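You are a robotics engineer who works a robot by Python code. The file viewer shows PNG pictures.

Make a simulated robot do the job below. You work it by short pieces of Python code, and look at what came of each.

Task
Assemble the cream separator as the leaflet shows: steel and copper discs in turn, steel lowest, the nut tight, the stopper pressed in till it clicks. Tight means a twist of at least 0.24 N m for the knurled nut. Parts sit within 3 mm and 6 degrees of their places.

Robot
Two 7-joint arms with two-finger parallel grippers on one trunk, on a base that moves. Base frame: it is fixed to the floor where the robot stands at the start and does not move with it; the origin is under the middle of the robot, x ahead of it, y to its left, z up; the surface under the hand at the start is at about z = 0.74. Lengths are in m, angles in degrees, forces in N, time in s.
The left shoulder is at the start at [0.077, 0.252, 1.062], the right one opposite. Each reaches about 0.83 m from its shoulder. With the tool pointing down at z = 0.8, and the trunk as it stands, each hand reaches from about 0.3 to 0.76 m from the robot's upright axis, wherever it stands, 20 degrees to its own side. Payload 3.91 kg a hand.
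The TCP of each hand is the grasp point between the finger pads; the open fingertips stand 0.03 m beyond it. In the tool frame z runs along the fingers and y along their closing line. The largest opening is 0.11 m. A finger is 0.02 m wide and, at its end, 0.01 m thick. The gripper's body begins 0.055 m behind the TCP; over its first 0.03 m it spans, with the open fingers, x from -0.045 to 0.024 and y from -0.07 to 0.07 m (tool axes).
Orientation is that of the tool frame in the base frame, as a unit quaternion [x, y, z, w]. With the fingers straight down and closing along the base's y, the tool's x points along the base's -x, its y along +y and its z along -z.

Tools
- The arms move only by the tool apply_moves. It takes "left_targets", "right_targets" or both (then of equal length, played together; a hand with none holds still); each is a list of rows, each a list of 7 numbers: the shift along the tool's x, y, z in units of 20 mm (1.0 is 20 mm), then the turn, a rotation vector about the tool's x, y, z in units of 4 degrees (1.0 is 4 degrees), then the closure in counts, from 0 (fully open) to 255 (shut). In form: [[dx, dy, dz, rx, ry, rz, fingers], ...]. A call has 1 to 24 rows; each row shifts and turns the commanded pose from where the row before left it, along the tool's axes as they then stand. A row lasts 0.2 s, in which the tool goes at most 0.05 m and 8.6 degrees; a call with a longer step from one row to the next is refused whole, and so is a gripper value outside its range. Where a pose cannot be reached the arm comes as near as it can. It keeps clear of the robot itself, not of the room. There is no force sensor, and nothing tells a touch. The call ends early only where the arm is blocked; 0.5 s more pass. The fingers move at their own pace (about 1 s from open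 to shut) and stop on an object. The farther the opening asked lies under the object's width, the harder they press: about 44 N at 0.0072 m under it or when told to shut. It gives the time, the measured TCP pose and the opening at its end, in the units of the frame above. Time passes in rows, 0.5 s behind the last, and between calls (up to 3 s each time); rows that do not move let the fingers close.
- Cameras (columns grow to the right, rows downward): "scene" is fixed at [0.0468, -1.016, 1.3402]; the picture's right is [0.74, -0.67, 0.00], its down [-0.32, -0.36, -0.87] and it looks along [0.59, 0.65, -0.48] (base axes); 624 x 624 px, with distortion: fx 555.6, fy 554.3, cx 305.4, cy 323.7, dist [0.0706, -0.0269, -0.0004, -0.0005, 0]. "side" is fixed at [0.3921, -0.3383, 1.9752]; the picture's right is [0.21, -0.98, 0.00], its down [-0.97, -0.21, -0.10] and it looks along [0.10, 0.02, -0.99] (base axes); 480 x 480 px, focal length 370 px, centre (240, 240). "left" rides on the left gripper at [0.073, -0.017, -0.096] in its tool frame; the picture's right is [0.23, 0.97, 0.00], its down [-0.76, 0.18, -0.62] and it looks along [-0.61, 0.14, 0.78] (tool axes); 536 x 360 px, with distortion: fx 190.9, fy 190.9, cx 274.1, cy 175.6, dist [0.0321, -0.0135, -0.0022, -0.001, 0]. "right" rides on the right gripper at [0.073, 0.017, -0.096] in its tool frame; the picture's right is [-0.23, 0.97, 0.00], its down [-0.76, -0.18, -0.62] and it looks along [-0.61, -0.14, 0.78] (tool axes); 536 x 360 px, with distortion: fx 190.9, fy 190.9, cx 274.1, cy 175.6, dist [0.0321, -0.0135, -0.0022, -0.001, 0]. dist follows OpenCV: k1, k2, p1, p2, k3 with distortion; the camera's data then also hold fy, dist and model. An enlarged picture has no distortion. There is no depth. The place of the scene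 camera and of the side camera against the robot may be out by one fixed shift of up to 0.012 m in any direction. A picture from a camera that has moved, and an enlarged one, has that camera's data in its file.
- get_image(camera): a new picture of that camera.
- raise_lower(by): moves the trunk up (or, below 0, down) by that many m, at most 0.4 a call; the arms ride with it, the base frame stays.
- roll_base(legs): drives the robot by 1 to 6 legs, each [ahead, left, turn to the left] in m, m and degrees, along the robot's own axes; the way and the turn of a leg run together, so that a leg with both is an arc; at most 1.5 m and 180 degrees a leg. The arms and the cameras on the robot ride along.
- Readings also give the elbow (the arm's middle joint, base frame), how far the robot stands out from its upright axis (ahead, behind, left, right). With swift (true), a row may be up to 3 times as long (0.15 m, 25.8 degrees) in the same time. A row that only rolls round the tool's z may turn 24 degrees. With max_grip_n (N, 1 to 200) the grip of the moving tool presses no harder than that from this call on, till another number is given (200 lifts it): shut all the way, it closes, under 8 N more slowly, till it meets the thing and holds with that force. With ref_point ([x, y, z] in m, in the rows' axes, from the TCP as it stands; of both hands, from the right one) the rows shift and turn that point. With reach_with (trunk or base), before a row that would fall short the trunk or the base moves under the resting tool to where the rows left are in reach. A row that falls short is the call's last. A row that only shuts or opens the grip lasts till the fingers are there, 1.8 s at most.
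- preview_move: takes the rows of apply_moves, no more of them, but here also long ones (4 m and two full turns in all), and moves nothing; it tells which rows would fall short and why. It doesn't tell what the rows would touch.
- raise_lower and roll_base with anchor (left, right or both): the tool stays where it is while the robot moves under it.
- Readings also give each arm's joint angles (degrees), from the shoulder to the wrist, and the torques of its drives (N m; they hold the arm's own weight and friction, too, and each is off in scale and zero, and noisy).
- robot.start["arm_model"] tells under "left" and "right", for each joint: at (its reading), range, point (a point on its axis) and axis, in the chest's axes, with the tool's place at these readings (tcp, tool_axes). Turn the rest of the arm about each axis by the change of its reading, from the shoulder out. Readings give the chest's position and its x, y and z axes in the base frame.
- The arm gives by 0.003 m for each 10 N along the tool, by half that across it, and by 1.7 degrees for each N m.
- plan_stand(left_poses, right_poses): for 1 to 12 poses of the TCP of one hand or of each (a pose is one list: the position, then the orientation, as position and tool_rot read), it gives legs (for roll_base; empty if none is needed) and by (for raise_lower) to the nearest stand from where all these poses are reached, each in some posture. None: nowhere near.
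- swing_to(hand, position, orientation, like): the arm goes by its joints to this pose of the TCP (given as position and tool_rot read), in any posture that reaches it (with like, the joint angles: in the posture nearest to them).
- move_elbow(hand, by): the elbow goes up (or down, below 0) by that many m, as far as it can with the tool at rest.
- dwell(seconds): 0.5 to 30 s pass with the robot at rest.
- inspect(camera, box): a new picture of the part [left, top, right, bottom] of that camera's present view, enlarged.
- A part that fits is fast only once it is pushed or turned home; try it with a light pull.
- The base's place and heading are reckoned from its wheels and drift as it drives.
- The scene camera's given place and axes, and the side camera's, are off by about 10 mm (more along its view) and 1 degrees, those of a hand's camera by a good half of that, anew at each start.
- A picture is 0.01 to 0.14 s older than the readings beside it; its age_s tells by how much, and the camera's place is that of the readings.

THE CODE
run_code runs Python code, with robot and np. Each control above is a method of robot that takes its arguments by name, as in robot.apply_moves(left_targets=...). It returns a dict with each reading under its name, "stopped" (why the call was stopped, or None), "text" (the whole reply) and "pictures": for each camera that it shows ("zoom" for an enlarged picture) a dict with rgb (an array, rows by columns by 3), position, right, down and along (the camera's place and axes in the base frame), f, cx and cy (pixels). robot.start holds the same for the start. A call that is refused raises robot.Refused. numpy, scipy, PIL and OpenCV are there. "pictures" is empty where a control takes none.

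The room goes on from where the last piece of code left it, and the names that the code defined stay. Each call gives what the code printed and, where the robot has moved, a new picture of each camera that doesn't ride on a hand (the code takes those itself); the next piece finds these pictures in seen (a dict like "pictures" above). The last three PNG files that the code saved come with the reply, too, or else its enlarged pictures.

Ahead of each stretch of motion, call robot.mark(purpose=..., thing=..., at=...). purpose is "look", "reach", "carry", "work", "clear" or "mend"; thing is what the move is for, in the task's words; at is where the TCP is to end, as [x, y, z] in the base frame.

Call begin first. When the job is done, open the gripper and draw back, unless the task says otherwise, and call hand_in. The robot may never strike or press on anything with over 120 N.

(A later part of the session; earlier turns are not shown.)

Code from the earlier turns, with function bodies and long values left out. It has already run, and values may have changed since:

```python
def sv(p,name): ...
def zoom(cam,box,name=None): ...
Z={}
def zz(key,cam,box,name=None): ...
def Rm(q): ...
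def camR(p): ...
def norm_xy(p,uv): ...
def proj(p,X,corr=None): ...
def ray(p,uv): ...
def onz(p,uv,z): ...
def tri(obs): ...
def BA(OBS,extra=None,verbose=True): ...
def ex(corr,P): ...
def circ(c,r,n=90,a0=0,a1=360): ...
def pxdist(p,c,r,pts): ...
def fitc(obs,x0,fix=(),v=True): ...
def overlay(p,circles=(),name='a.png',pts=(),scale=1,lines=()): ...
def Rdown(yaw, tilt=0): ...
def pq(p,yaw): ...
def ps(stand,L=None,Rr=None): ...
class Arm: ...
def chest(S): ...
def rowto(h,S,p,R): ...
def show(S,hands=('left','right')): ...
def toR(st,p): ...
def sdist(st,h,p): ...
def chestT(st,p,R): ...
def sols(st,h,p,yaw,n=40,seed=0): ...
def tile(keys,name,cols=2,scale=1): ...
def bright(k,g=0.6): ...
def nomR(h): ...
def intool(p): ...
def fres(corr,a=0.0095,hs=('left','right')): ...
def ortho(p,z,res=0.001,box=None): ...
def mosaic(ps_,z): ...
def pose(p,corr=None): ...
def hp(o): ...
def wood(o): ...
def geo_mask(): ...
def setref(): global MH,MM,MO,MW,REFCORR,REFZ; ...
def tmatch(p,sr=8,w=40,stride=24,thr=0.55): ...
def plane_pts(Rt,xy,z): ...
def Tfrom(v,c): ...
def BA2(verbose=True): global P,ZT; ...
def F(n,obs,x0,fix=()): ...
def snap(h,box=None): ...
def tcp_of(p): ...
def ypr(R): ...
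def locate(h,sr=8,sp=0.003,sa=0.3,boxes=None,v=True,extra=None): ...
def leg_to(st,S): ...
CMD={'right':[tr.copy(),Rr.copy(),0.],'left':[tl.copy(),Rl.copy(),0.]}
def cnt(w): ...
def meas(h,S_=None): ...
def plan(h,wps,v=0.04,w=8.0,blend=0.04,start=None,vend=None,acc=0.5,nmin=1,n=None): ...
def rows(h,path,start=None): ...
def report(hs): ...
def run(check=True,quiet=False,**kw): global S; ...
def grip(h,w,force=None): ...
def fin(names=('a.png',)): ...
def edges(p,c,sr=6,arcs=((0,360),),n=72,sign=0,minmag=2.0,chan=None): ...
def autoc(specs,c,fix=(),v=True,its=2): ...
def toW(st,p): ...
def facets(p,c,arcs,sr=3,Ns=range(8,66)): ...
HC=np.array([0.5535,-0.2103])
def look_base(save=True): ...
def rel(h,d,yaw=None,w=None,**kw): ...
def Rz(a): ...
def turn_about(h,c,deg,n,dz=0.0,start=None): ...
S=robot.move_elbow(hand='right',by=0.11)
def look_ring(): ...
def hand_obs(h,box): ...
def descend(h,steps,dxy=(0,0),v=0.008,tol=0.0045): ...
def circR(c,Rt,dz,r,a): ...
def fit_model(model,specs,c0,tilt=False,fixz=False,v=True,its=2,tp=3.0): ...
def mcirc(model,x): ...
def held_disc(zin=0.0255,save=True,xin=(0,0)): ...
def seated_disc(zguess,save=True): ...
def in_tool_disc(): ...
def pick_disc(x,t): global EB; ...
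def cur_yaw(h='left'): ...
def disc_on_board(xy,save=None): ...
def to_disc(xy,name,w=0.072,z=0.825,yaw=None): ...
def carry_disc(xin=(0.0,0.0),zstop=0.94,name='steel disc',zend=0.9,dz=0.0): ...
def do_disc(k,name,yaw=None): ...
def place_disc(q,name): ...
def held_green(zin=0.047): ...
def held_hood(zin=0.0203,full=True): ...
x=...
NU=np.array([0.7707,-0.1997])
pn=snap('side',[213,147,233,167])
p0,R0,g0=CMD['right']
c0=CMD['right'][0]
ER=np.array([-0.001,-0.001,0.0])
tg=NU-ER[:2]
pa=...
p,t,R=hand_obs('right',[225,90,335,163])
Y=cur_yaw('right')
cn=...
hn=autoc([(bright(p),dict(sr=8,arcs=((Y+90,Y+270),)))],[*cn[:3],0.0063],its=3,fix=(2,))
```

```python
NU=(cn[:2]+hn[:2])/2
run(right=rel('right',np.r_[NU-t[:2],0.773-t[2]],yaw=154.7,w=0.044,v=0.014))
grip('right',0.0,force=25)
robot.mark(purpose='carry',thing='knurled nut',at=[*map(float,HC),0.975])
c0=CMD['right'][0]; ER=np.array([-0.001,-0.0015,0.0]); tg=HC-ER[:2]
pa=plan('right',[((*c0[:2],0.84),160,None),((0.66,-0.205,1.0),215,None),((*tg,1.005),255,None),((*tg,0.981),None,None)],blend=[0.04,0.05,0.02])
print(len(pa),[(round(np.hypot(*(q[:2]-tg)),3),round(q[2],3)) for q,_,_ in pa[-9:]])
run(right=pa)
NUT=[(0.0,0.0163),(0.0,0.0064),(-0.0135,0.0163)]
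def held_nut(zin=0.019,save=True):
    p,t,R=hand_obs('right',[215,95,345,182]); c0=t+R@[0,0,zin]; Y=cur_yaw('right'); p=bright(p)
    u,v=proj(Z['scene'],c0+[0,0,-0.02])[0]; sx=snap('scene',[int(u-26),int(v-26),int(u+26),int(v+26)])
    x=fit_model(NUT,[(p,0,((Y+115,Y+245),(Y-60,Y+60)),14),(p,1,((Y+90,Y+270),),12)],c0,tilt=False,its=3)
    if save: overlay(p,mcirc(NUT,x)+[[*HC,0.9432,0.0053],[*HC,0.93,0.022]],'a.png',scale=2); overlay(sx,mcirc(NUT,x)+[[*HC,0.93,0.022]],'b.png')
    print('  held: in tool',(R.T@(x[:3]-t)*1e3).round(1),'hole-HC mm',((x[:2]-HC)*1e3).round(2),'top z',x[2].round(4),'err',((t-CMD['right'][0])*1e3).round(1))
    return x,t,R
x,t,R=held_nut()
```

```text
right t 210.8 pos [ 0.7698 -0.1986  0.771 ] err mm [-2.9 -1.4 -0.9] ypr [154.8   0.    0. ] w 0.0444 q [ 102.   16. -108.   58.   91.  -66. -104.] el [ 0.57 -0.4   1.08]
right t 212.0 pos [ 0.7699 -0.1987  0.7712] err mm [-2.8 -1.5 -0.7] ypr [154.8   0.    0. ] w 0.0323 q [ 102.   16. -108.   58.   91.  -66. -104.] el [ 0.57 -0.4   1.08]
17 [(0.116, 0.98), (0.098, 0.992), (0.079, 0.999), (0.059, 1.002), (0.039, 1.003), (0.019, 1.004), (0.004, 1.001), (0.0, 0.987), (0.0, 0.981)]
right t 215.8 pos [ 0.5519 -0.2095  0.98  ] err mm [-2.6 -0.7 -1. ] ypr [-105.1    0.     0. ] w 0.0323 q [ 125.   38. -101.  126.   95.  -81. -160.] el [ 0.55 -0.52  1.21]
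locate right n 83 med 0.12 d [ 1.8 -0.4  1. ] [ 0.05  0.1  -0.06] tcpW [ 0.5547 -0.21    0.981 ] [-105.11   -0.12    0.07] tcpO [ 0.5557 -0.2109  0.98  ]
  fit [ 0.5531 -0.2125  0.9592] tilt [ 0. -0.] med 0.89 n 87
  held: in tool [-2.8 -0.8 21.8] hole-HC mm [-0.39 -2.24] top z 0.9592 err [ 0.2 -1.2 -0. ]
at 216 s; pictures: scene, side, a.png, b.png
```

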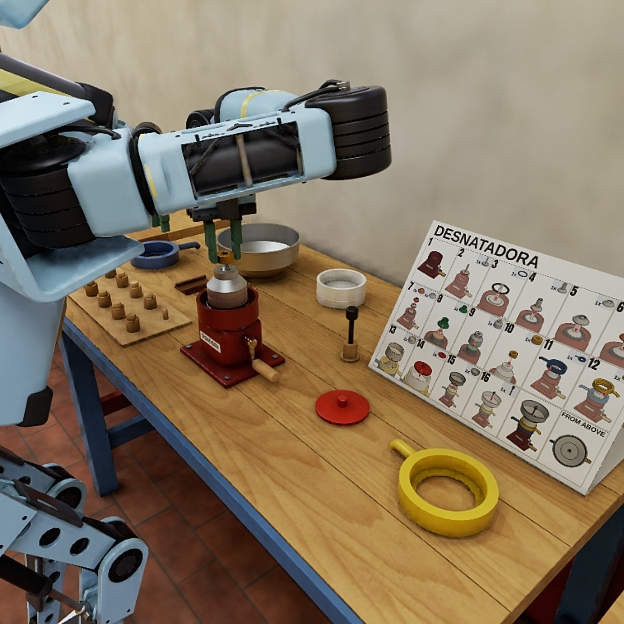

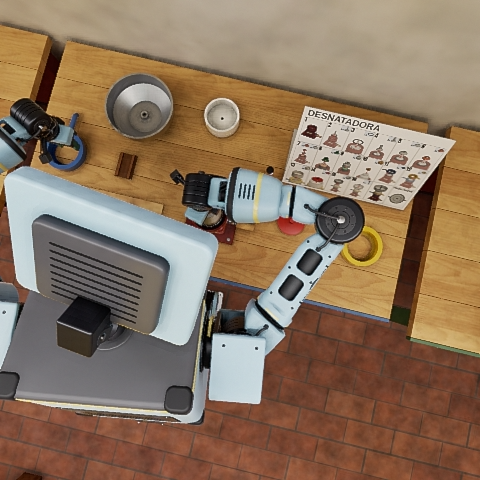

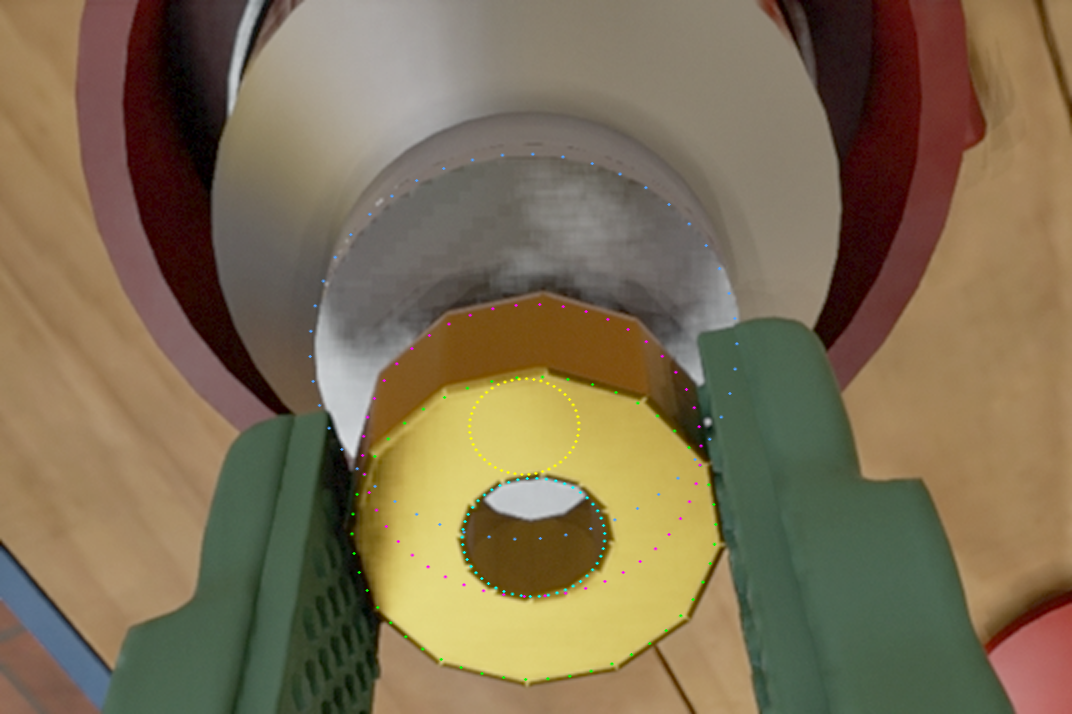

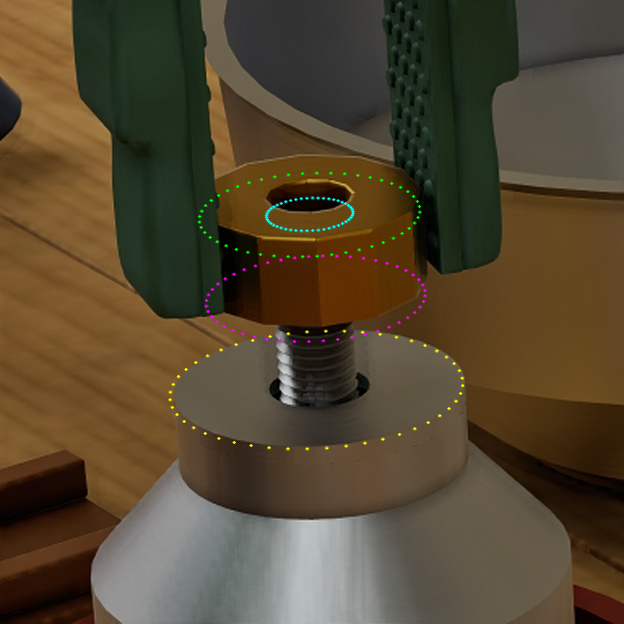

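```python
p,t,R=hand_obs('right',[215,95,345,182]); Y=cur_yaw('right'); Z['p']=p
c0=t+R@[0,0,0.019]; u,v=proj(Z['scene'],c0+[0,0,-0.02])[0]; sx=snap('scene',[int(u-26),int(v-26),int(u+26),int(v+26)]); Z['sx']=sx
c=tri([('p',(267.3,268.3)),('sx',(310,196))]); print(c,proj(p,c),proj(sx,c))
print('in tool',(R.T@(c-t)*1e3).round(2),'nut-HC',((c[:2]-HC)*1e3).round(2))
hd2=autoc([(p,dict(sr=5,arcs=((Y+100,Y+260),))),(sx,dict(sr=4,arcs=((100,380),)))],[*HC,0.93,0.022],fix=(3,))
def poly(c,r,a0,n=12): a=np.radians(a0+360/n*np.arange(n)); return np.array(c)+r*np.stack([np.cos(a),np.sin(a),0*a],1)
V=poly(c,0.0168,Y+15)
overlay(bright(p),[[*c,0.0062],hd2],'a.png',scale=2,pts=list(V)); overlay(sx,[[*c,0.0062],hd2,[*HC,0.936,0.0061]],'b.png',pts=list(V)+list(V-[0,0,0.0135]),scale=1.5)
```

```text
locate right n 83 med 0.12 d [ 1.8 -0.4  1. ] [ 0.05  0.1  -0.06] tcpW [ 0.5547 -0.21    0.981 ] [-105.11   -0.12    0.07] tcpO [ 0.5557 -0.2109  0.98  ]
[ 0.5541 -0.2112  0.9613] [[268.1078 268.3602]] [[309.0411 196.1126]]
in tool [-1.34 -0.18 19.63] nut-HC [ 0.61 -0.94]
[ 0.5539 -0.2106  0.9304  0.022 ] rms 0.78
at 216 s; pictures: a.png, b.png
```

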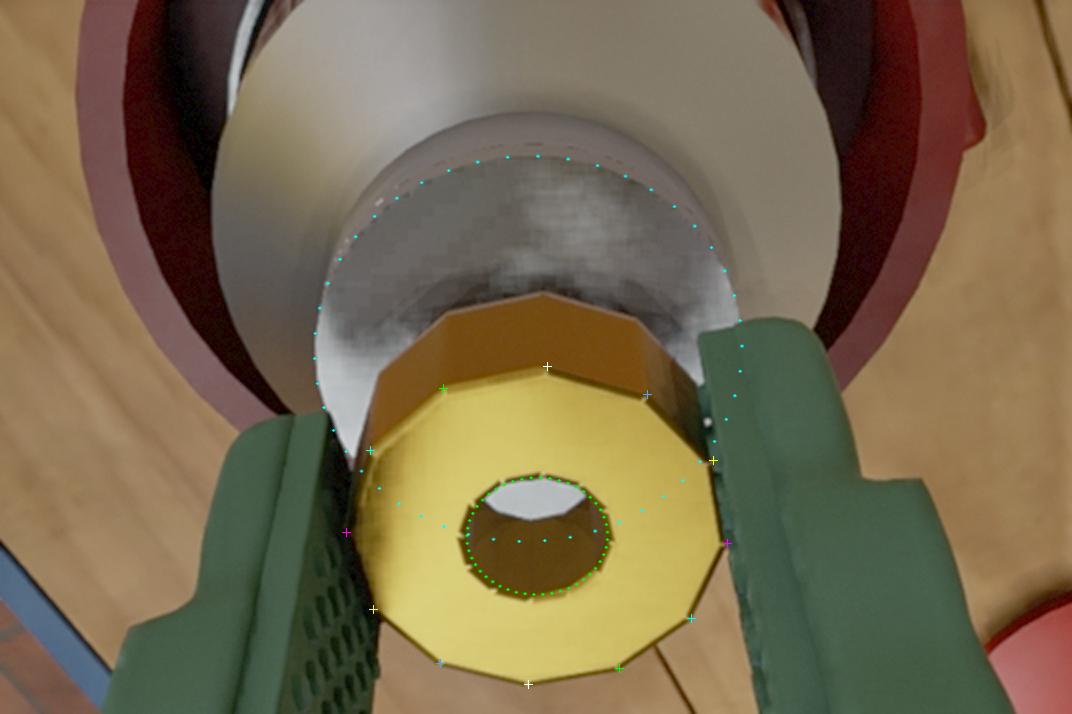

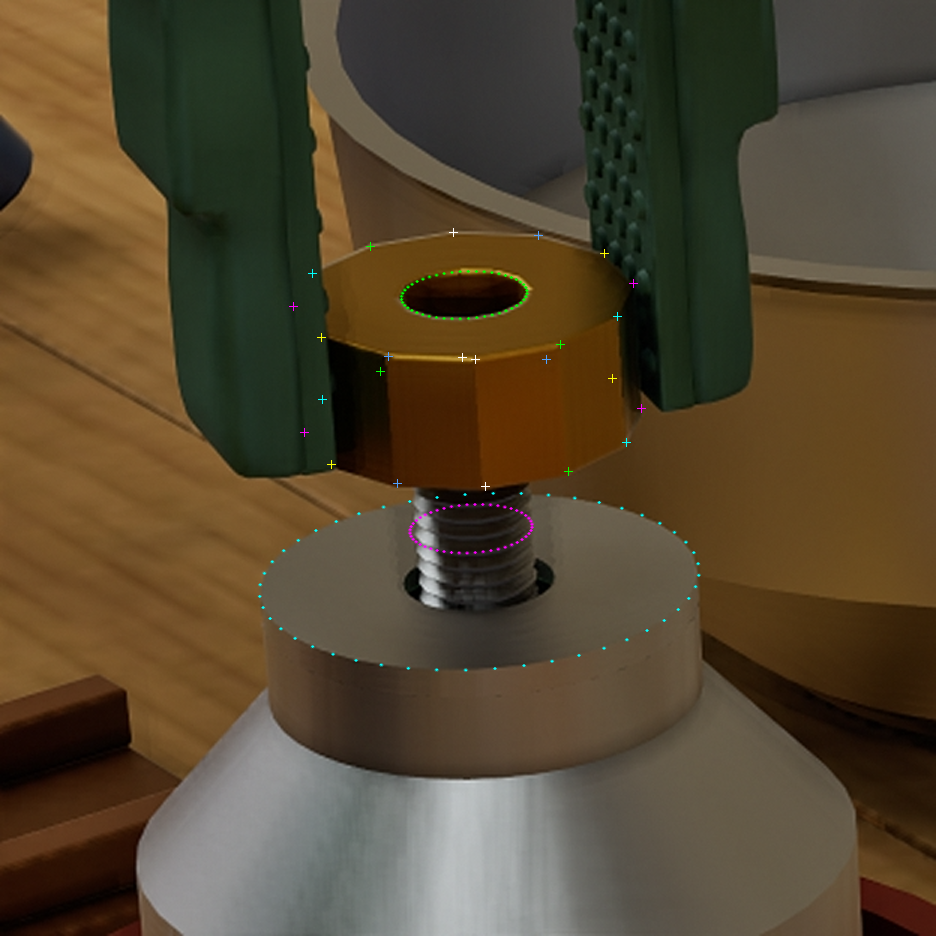

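```python
NOFF=np.array([-0.00134,-0.0002,0.0196])
SC=np.array([0.5537,-0.2104])
def nut_state(save=True):
    T,t,R=locate('right',v=False); c=t+R@NOFF
    p=snap('right',[215,95,345,182]); p['T']=T; Z['p']=p
    sx=snap('scene',[199,244,251,296]); Z['sx']=sx; Y=ypr(R)[0]
    if save:
        V=poly(c,0.0168,Y+15); overlay(bright(p),[[*c,0.0062]],'a.png',scale=2,pts=list(V)); overlay(sx,[[*c,0.0062],[*HC,0.9304,0.022]],'b.png',pts=list(V),scale=1.5)
    print('  nut top',c,'off',((c[:2]-SC)*1e3).round(2),'ypr',np.round(ypr(R),1),'cmd yaw',round(cur_yaw('right'),1),'z lag',round((t[2]-CMD['right'][0][2])*1e3,1),'tq',S['right_joint torques'],'w',S['right_grip_width'])
    return c,t,R
c0=CMD['right'][0]; d=SC-c[:2]
run(right=plan('right',[(c0+[*d,-0.002],None,None),(c0+[*d,-0.009],None,None)],v=0.003,blend=0.0015))
c,t,R=nut_state()
```

```text
right t 217.2 pos [ 0.5528 -0.2088  0.9716] err mm [-1.3 -0.8 -0.4] ypr [-105.1    0.     0. ] w 0.0323 q [ 124.   38. -102.  126.   94.  -81. -160.] el [ 0.55 -0.52  1.21]
  nut top [ 0.5541 -0.2103  0.9533] off [0.41 0.09] ypr [-105.1   -0.1    0.1] cmd yaw -105.0 z lag 0.9 tq [14.88, 0.47, 7.81, -1.48, -0.02, 0.21, 0.05] w 0.0323
at 217 s; pictures: scene, side, a.png, b.png
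```

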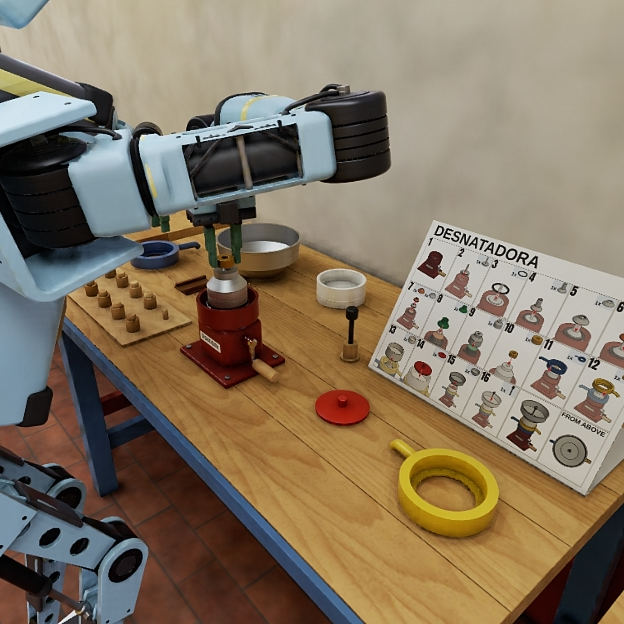

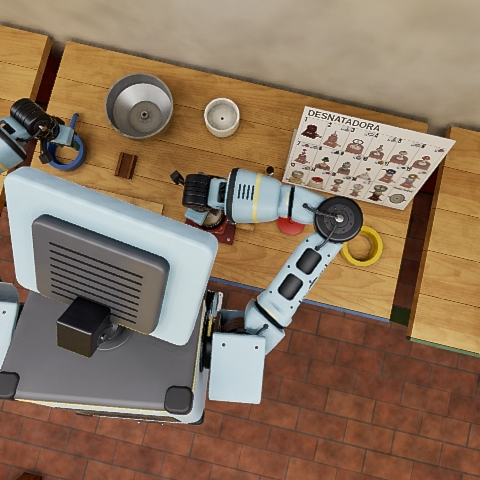

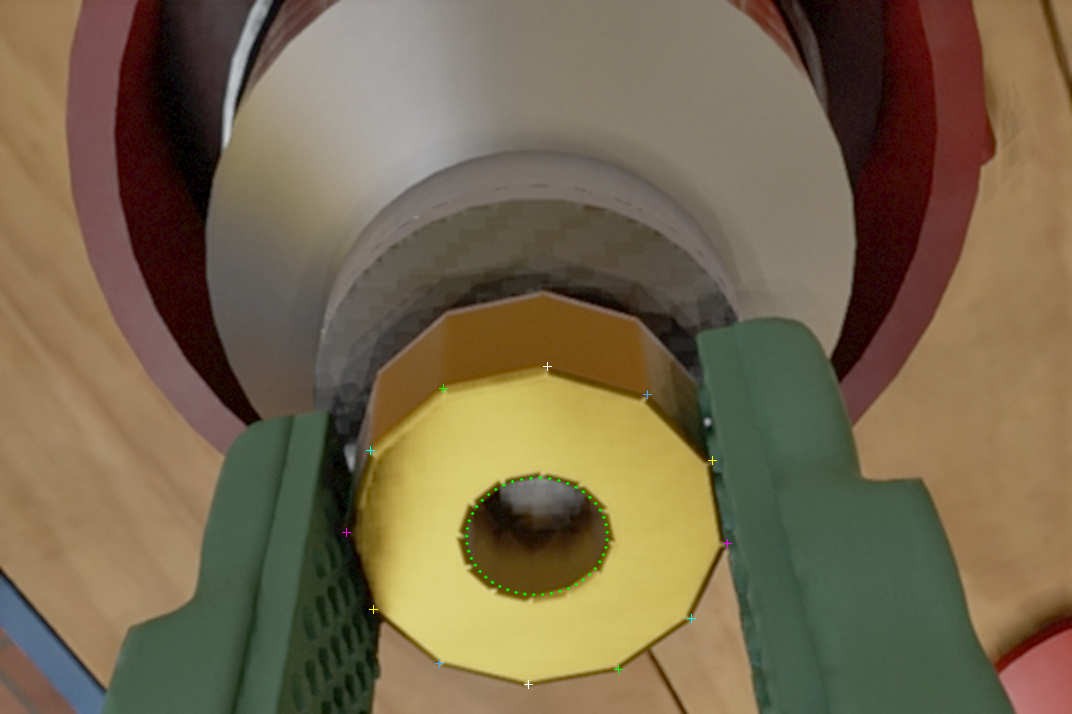

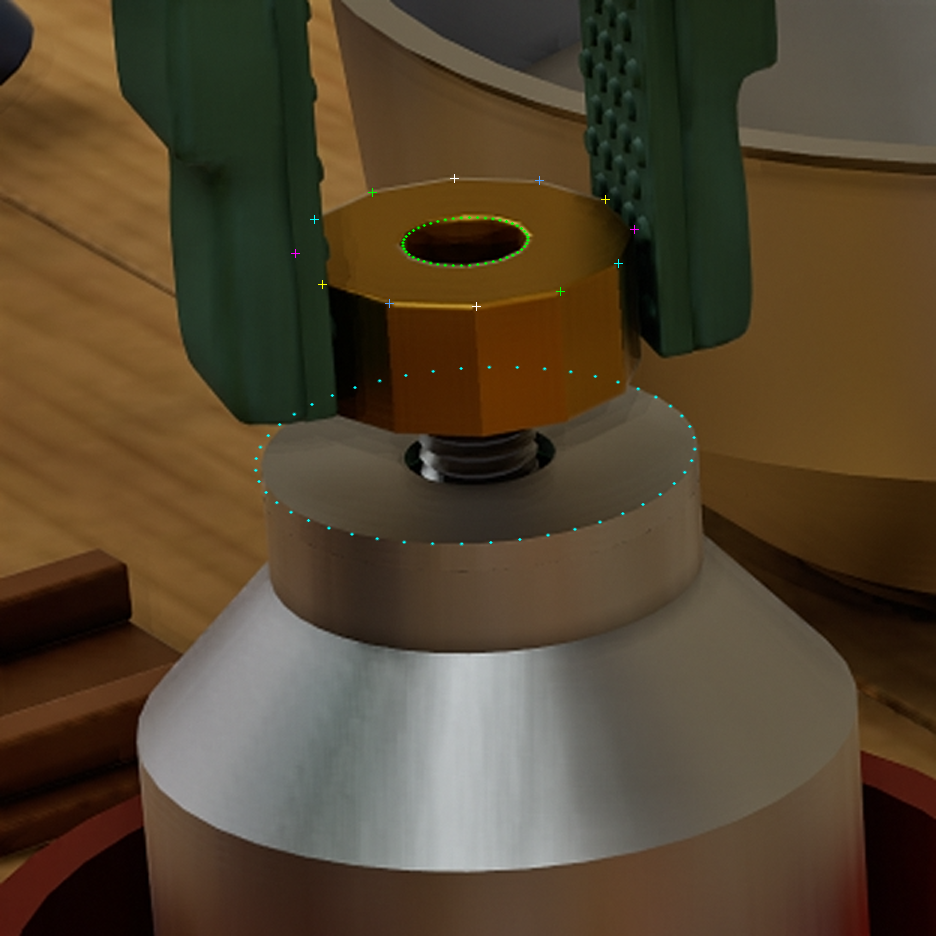

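```python
run(right=rel('right',[-0.0002,0,-0.004],v=0.002))
c,t,R=nut_state()
```

```text
right t 218.2 pos [ 0.5525 -0.2088  0.9682] err mm [-1.4 -0.8  0.2] ypr [-105.3    0.2   -0. ] w 0.0323 q [ 124.   37. -102.  126.   93.  -81. -160.] el [ 0.55 -0.51  1.2 ]
  nut top [ 0.5534 -0.2104  0.95  ] off [-0.33 -0.01] ypr [-105.2    0.     0. ] cmd yaw -105.0 z lag 1.6 tq [14.08, -0.18, 7.21, -1.33, 0.04, 0.36, 0.02] w 0.0323
at 218 s; pictures: scene, side, a.png, b.png
```

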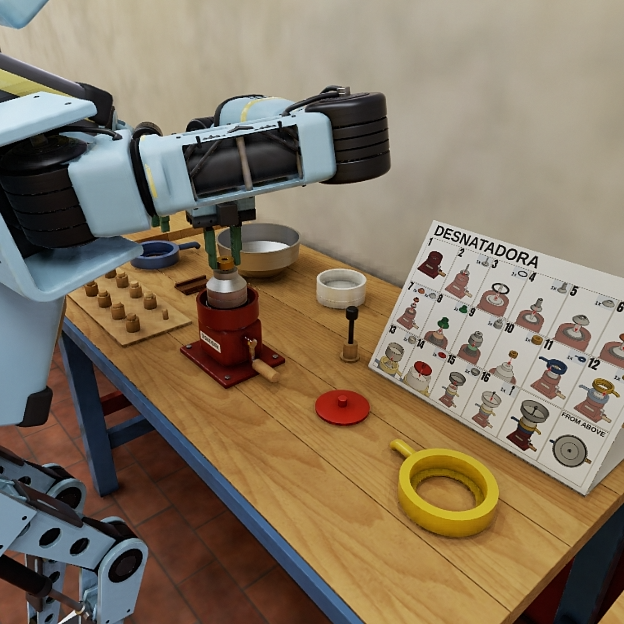

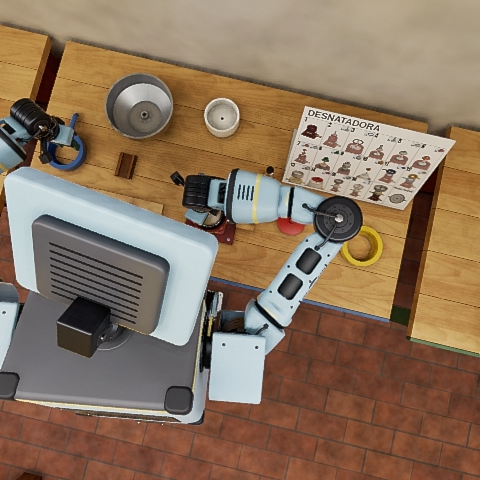

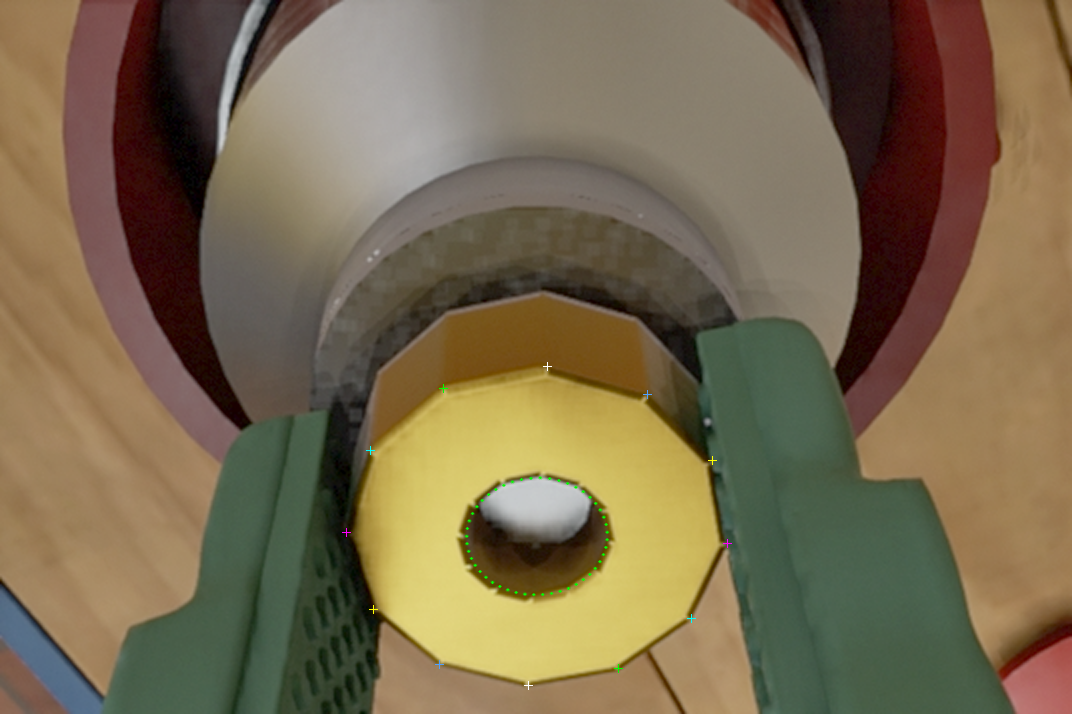

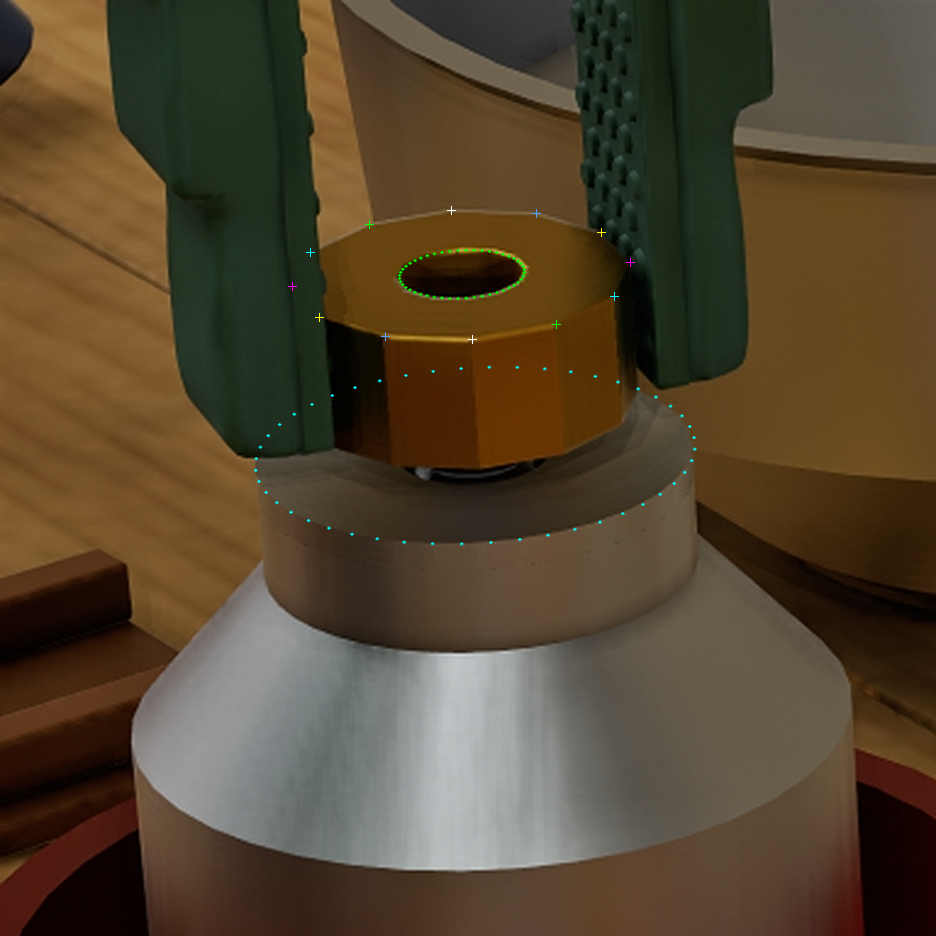

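```python
run(right=rel('right',[0,0,-0.003],v=0.002))
c,t,R=nut_state()
```

```text
right t 219.3 pos [ 0.5525 -0.2086  0.9682] err mm [-1.4 -0.6  3.2] ypr [-105.     0.2   -0. ] w 0.0323 q [ 124.   37. -102.  126.   93.  -81. -160.] el [ 0.55 -0.51  1.2 ]
  nut top [ 0.5534 -0.2102  0.95  ] off [-0.29  0.19] ypr [-105.1    0.1   -0.1] cmd yaw -105.0 z lag 4.6 tq [11.66, -0.33, 5.69, -1.17, -0.11, 0.69, 0.03] w 0.0323
at 219 s; pictures: scene, side, a.png, b.png
```

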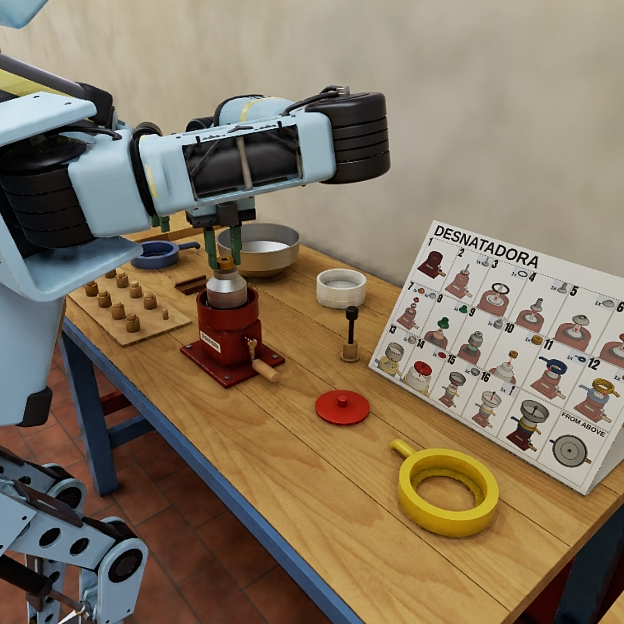

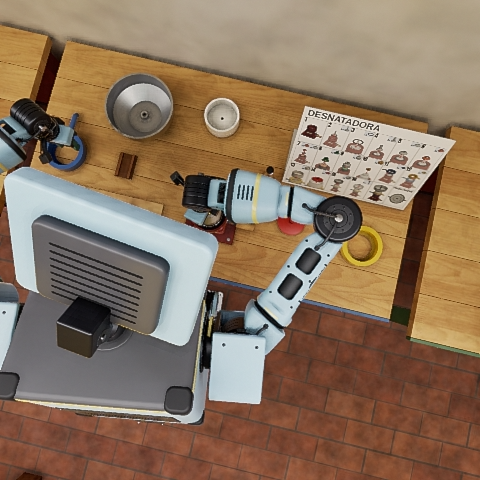

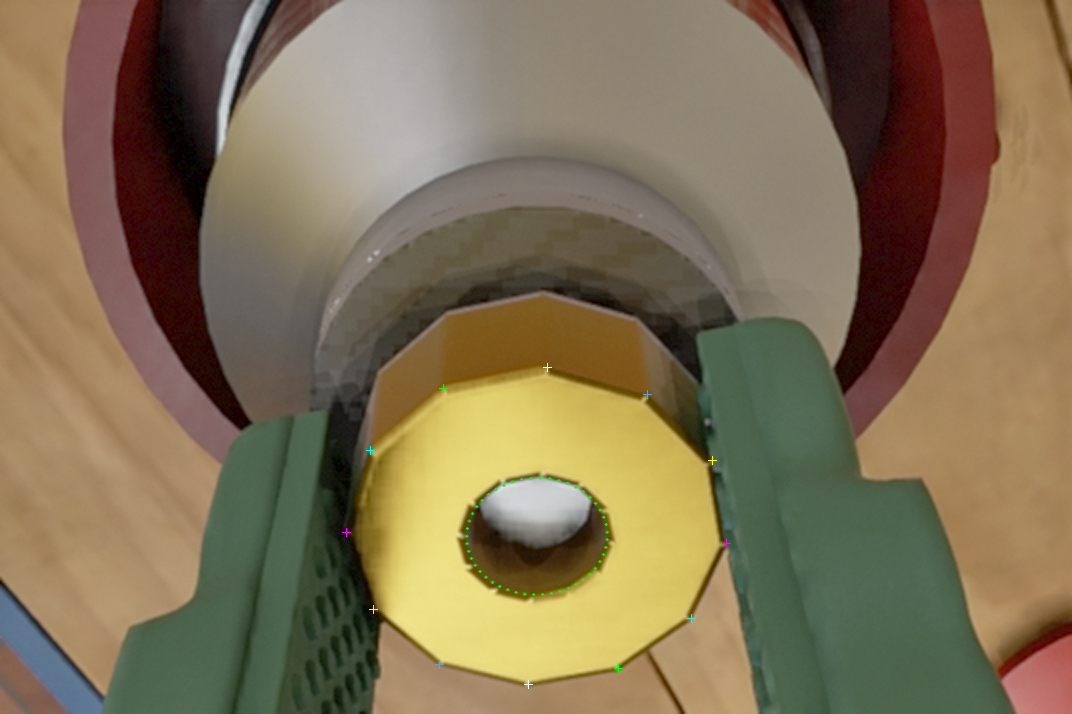

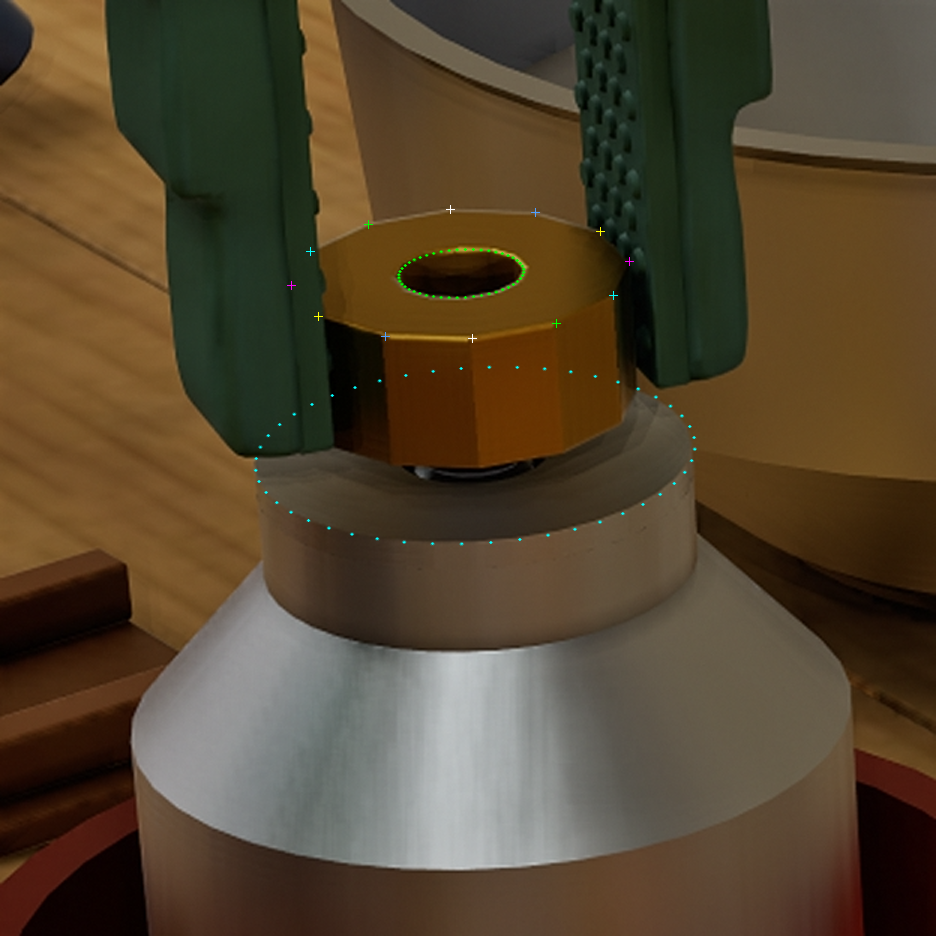

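```python
robot.mark(purpose='work',thing='knurled nut',at=[*map(float,HC),0.964])
def screw(deg,dz,n=None,dxy=(0,0)):
    n=n or int(np.ceil(abs(deg)/8.2)); cc=CMD['right'][0]+CMD['right'][1]@NOFF
    pa=turn_about('right',cc,-deg,n,dz); pa=[(p+np.r_[dxy,0]*min(1,(k+1)/4),R_,g) for k,(p,R_,g) in enumerate(pa)]
    run(right=pa,quiet=True)
screw(120,0.0)
c,t,R=nut_state()
```

```text
nut top [ 0.5532 -0.2111  0.9498] off [-0.5 -0.7] ypr [135.    0.3   0. ] cmd yaw 135.0 z lag 4.4 tq [12.4, 1.01, 4.91, -1.5, -0.09, -0.24, 0.11] w 0.0323
at 223 s; pictures: scene, side, a.png, b.png
```

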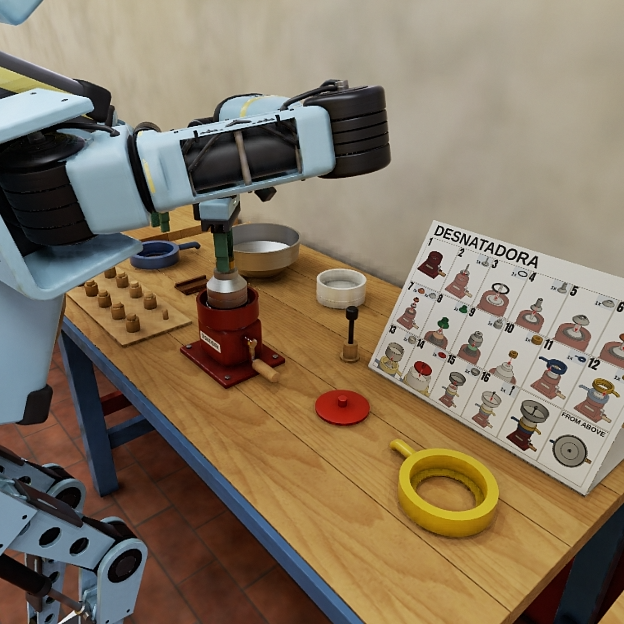

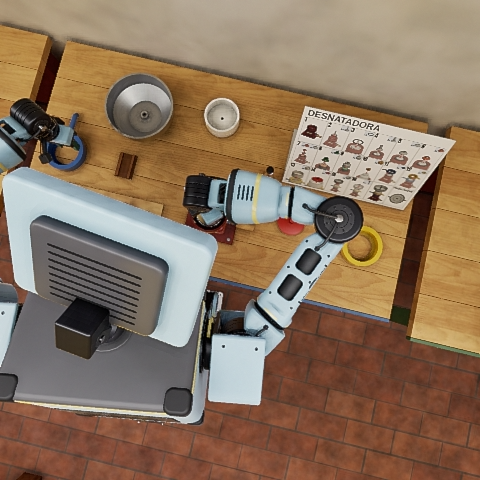

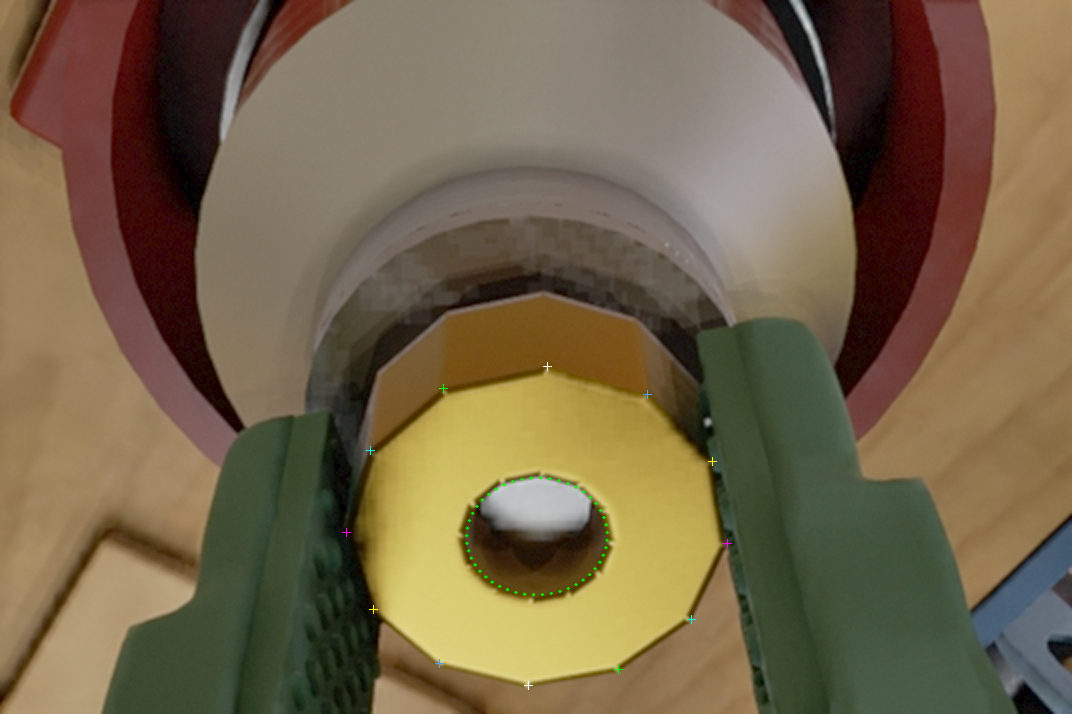

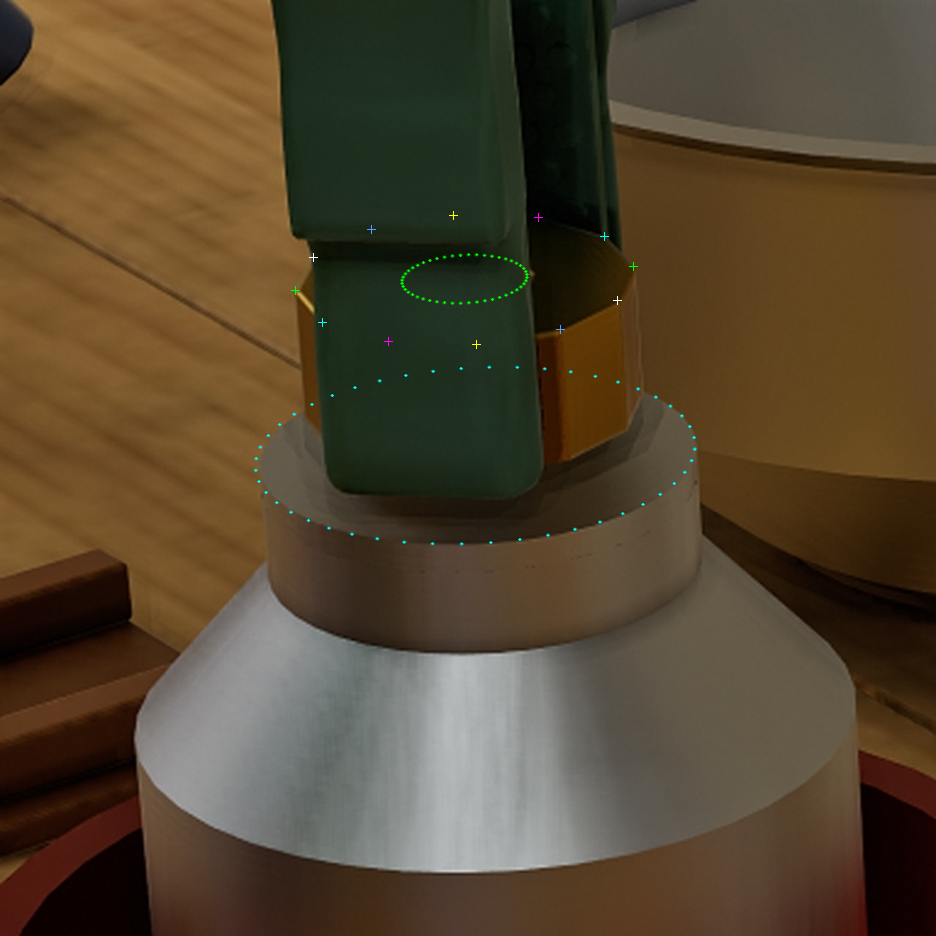

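```python
screw(96,0.0); c,t,R=nut_state(False)
if abs(S['right_joint torques'][6])<0.25:
    screw(96,0.0); c,t,R=nut_state()
print(S['right_joint angles'])
```

```text
nut top [ 0.5529 -0.211   0.949 ] off [-0.81 -0.58] ypr [38.9  0.3  0.1] cmd yaw 39.0 z lag 3.6 tq [11.59, -0.68, 5.02, -1.28, 0.5, -0.07, 0.11] w 0.0323
  nut top [ 0.5532 -0.2104  0.9485] off [-0.54  0.03] ypr [-56.9   0.2   0.1] cmd yaw -57.0 z lag 3.1 tq [12.17, -1.16, 5.11, -0.53, 0.7, 0.49, 0.1] w 0.0323
[128.5, 36.4, -107.2, 125.8, 94.3, -76.4, 152.1]
at 228 s; pictures: scene, side, a.png, b.png
```

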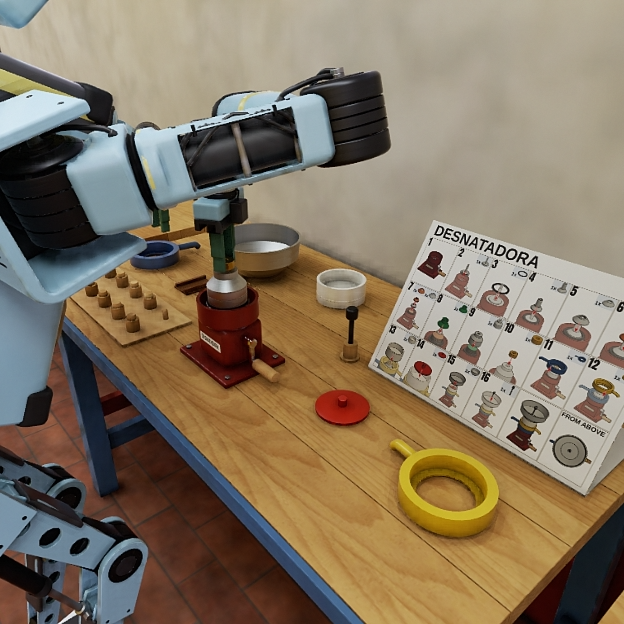

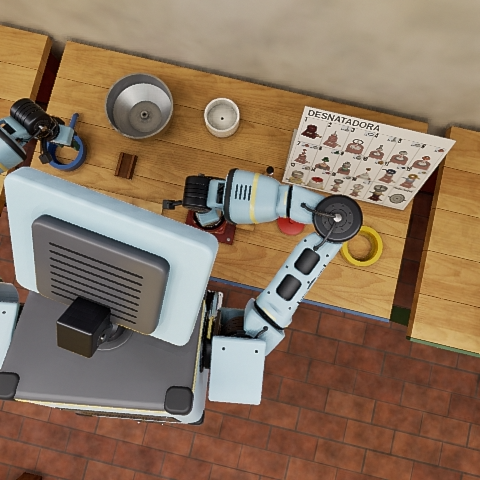

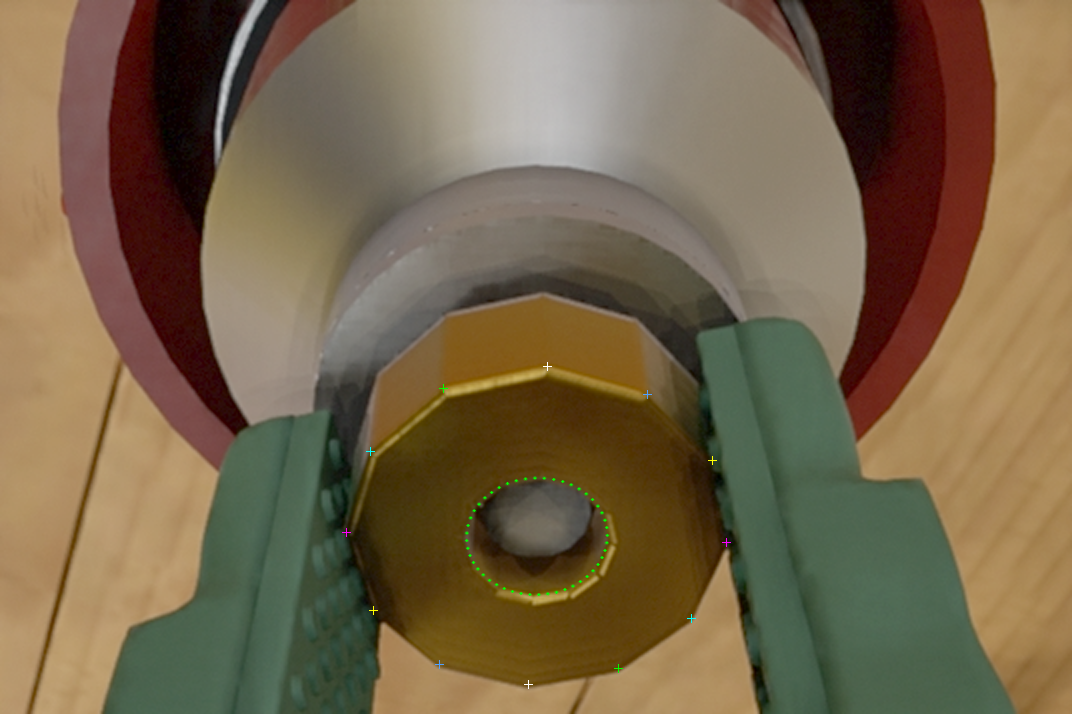

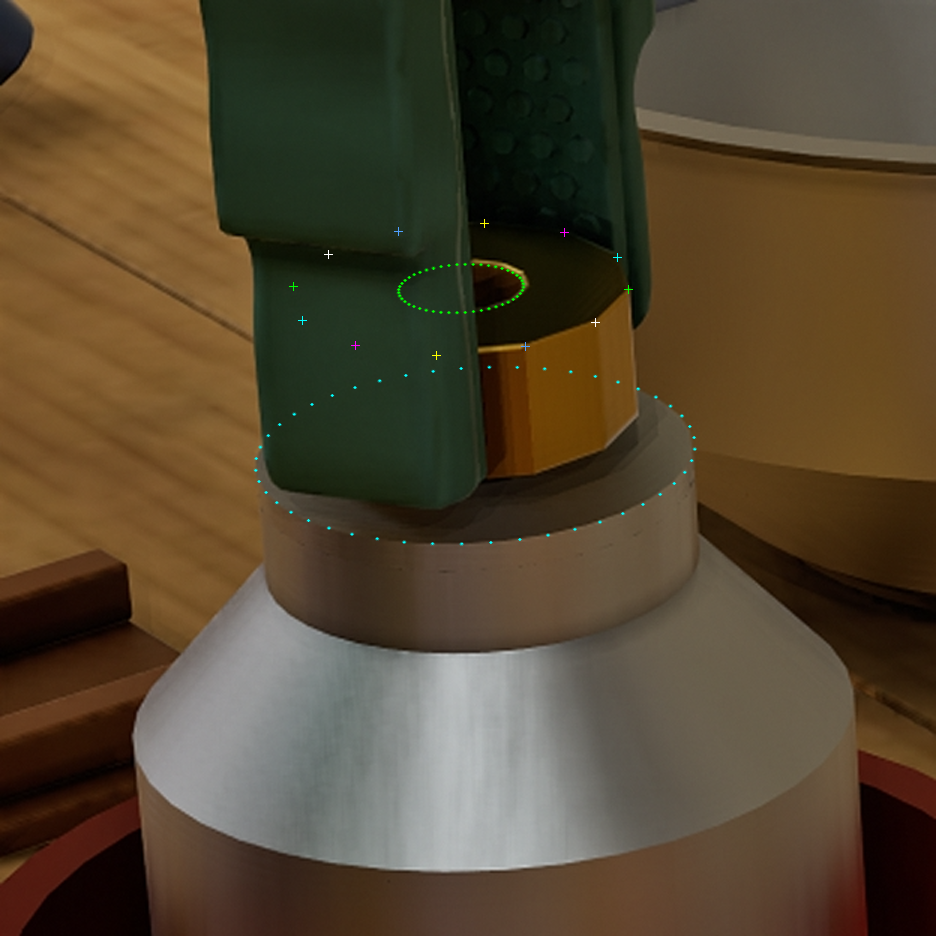

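```python
def rewind(c,t,deg=330,force=18):
    """unload, open, wind back counter-clockwise with the TCP on the spindle's axis, grip again"""
    global NOFF
    p0,R0,g0=CMD['right']; d=np.r_[(c-t)[:2]+0.5*(SC-c[:2]),t[2]-p0[2]-0.0003]
    g=cnt(0.046); pa=[(p0+[0,0,d[2]],R0,255.),(p0+[0,0,d[2]],R0,g),(p0+d*[0.5,0.5,1],R0,g),(p0+d,R0,g)]
    prof=np.array([8,16]+[22]*13+[14,6],float); prof*=deg/prof.sum(); a=np.cumsum(prof)
    pa+=[(p0+d,Rz(v)@R0,g) for v in a]
    run(right=pa,quiet=True)
    T,t,R=locate('right',v=False); print('  open: tcp-axis mm',((t[:2]-SC)*1e3).round(1),'z',t[2].round(4),'q7',S['right_joint angles'][6],'w',S['right_grip_width'])
    run(check=False,quiet=True,right=[(CMD['right'][0],CMD['right'][1],255.)],max_grip_n=force)
    T,t2,R=locate('right',v=False)
    NOFF=np.array([(R.T@(np.r_[SC,0]-t2))[0]*0+(R.T@(np.r_[SC-t2[:2],0]))[0],-0.0002,t2[2]-c[2]]); print('  NOFF',(NOFF*1e3).round(1),'w',S['right_grip_width'])
screw(12,0.0,n=2); c,t,R=nut_state(False)
rewind(c,t)
c,t,R=nut_state()
```

```text
nut top [ 0.5532 -0.2102  0.9486] off [-0.52  0.21] ypr [-68.9   0.3  -0.1] cmd yaw -69.0 z lag 3.2 tq [12.66, -1.04, 5.67, -1.21, 0.2, 0.55, 0.1] w 0.0323
  open: tcp-axis mm [-0.8 -0.4] z 0.9679 q7 -165.7 w 0.0465
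  NOFF [-0.2 -0.2 19.6] w 0.0326
  nut top [ 0.5529 -0.2102  0.9486] off [-0.82  0.19] ypr [-99.1   0.2   0.1] cmd yaw -99.0 z lag 0.3 tq [14.27, 0.87, 7.35, -0.93, 0.28, -0.05, 0.04] w 0.0326
at 235 s; pictures: scene, side, a.png, b.png
```

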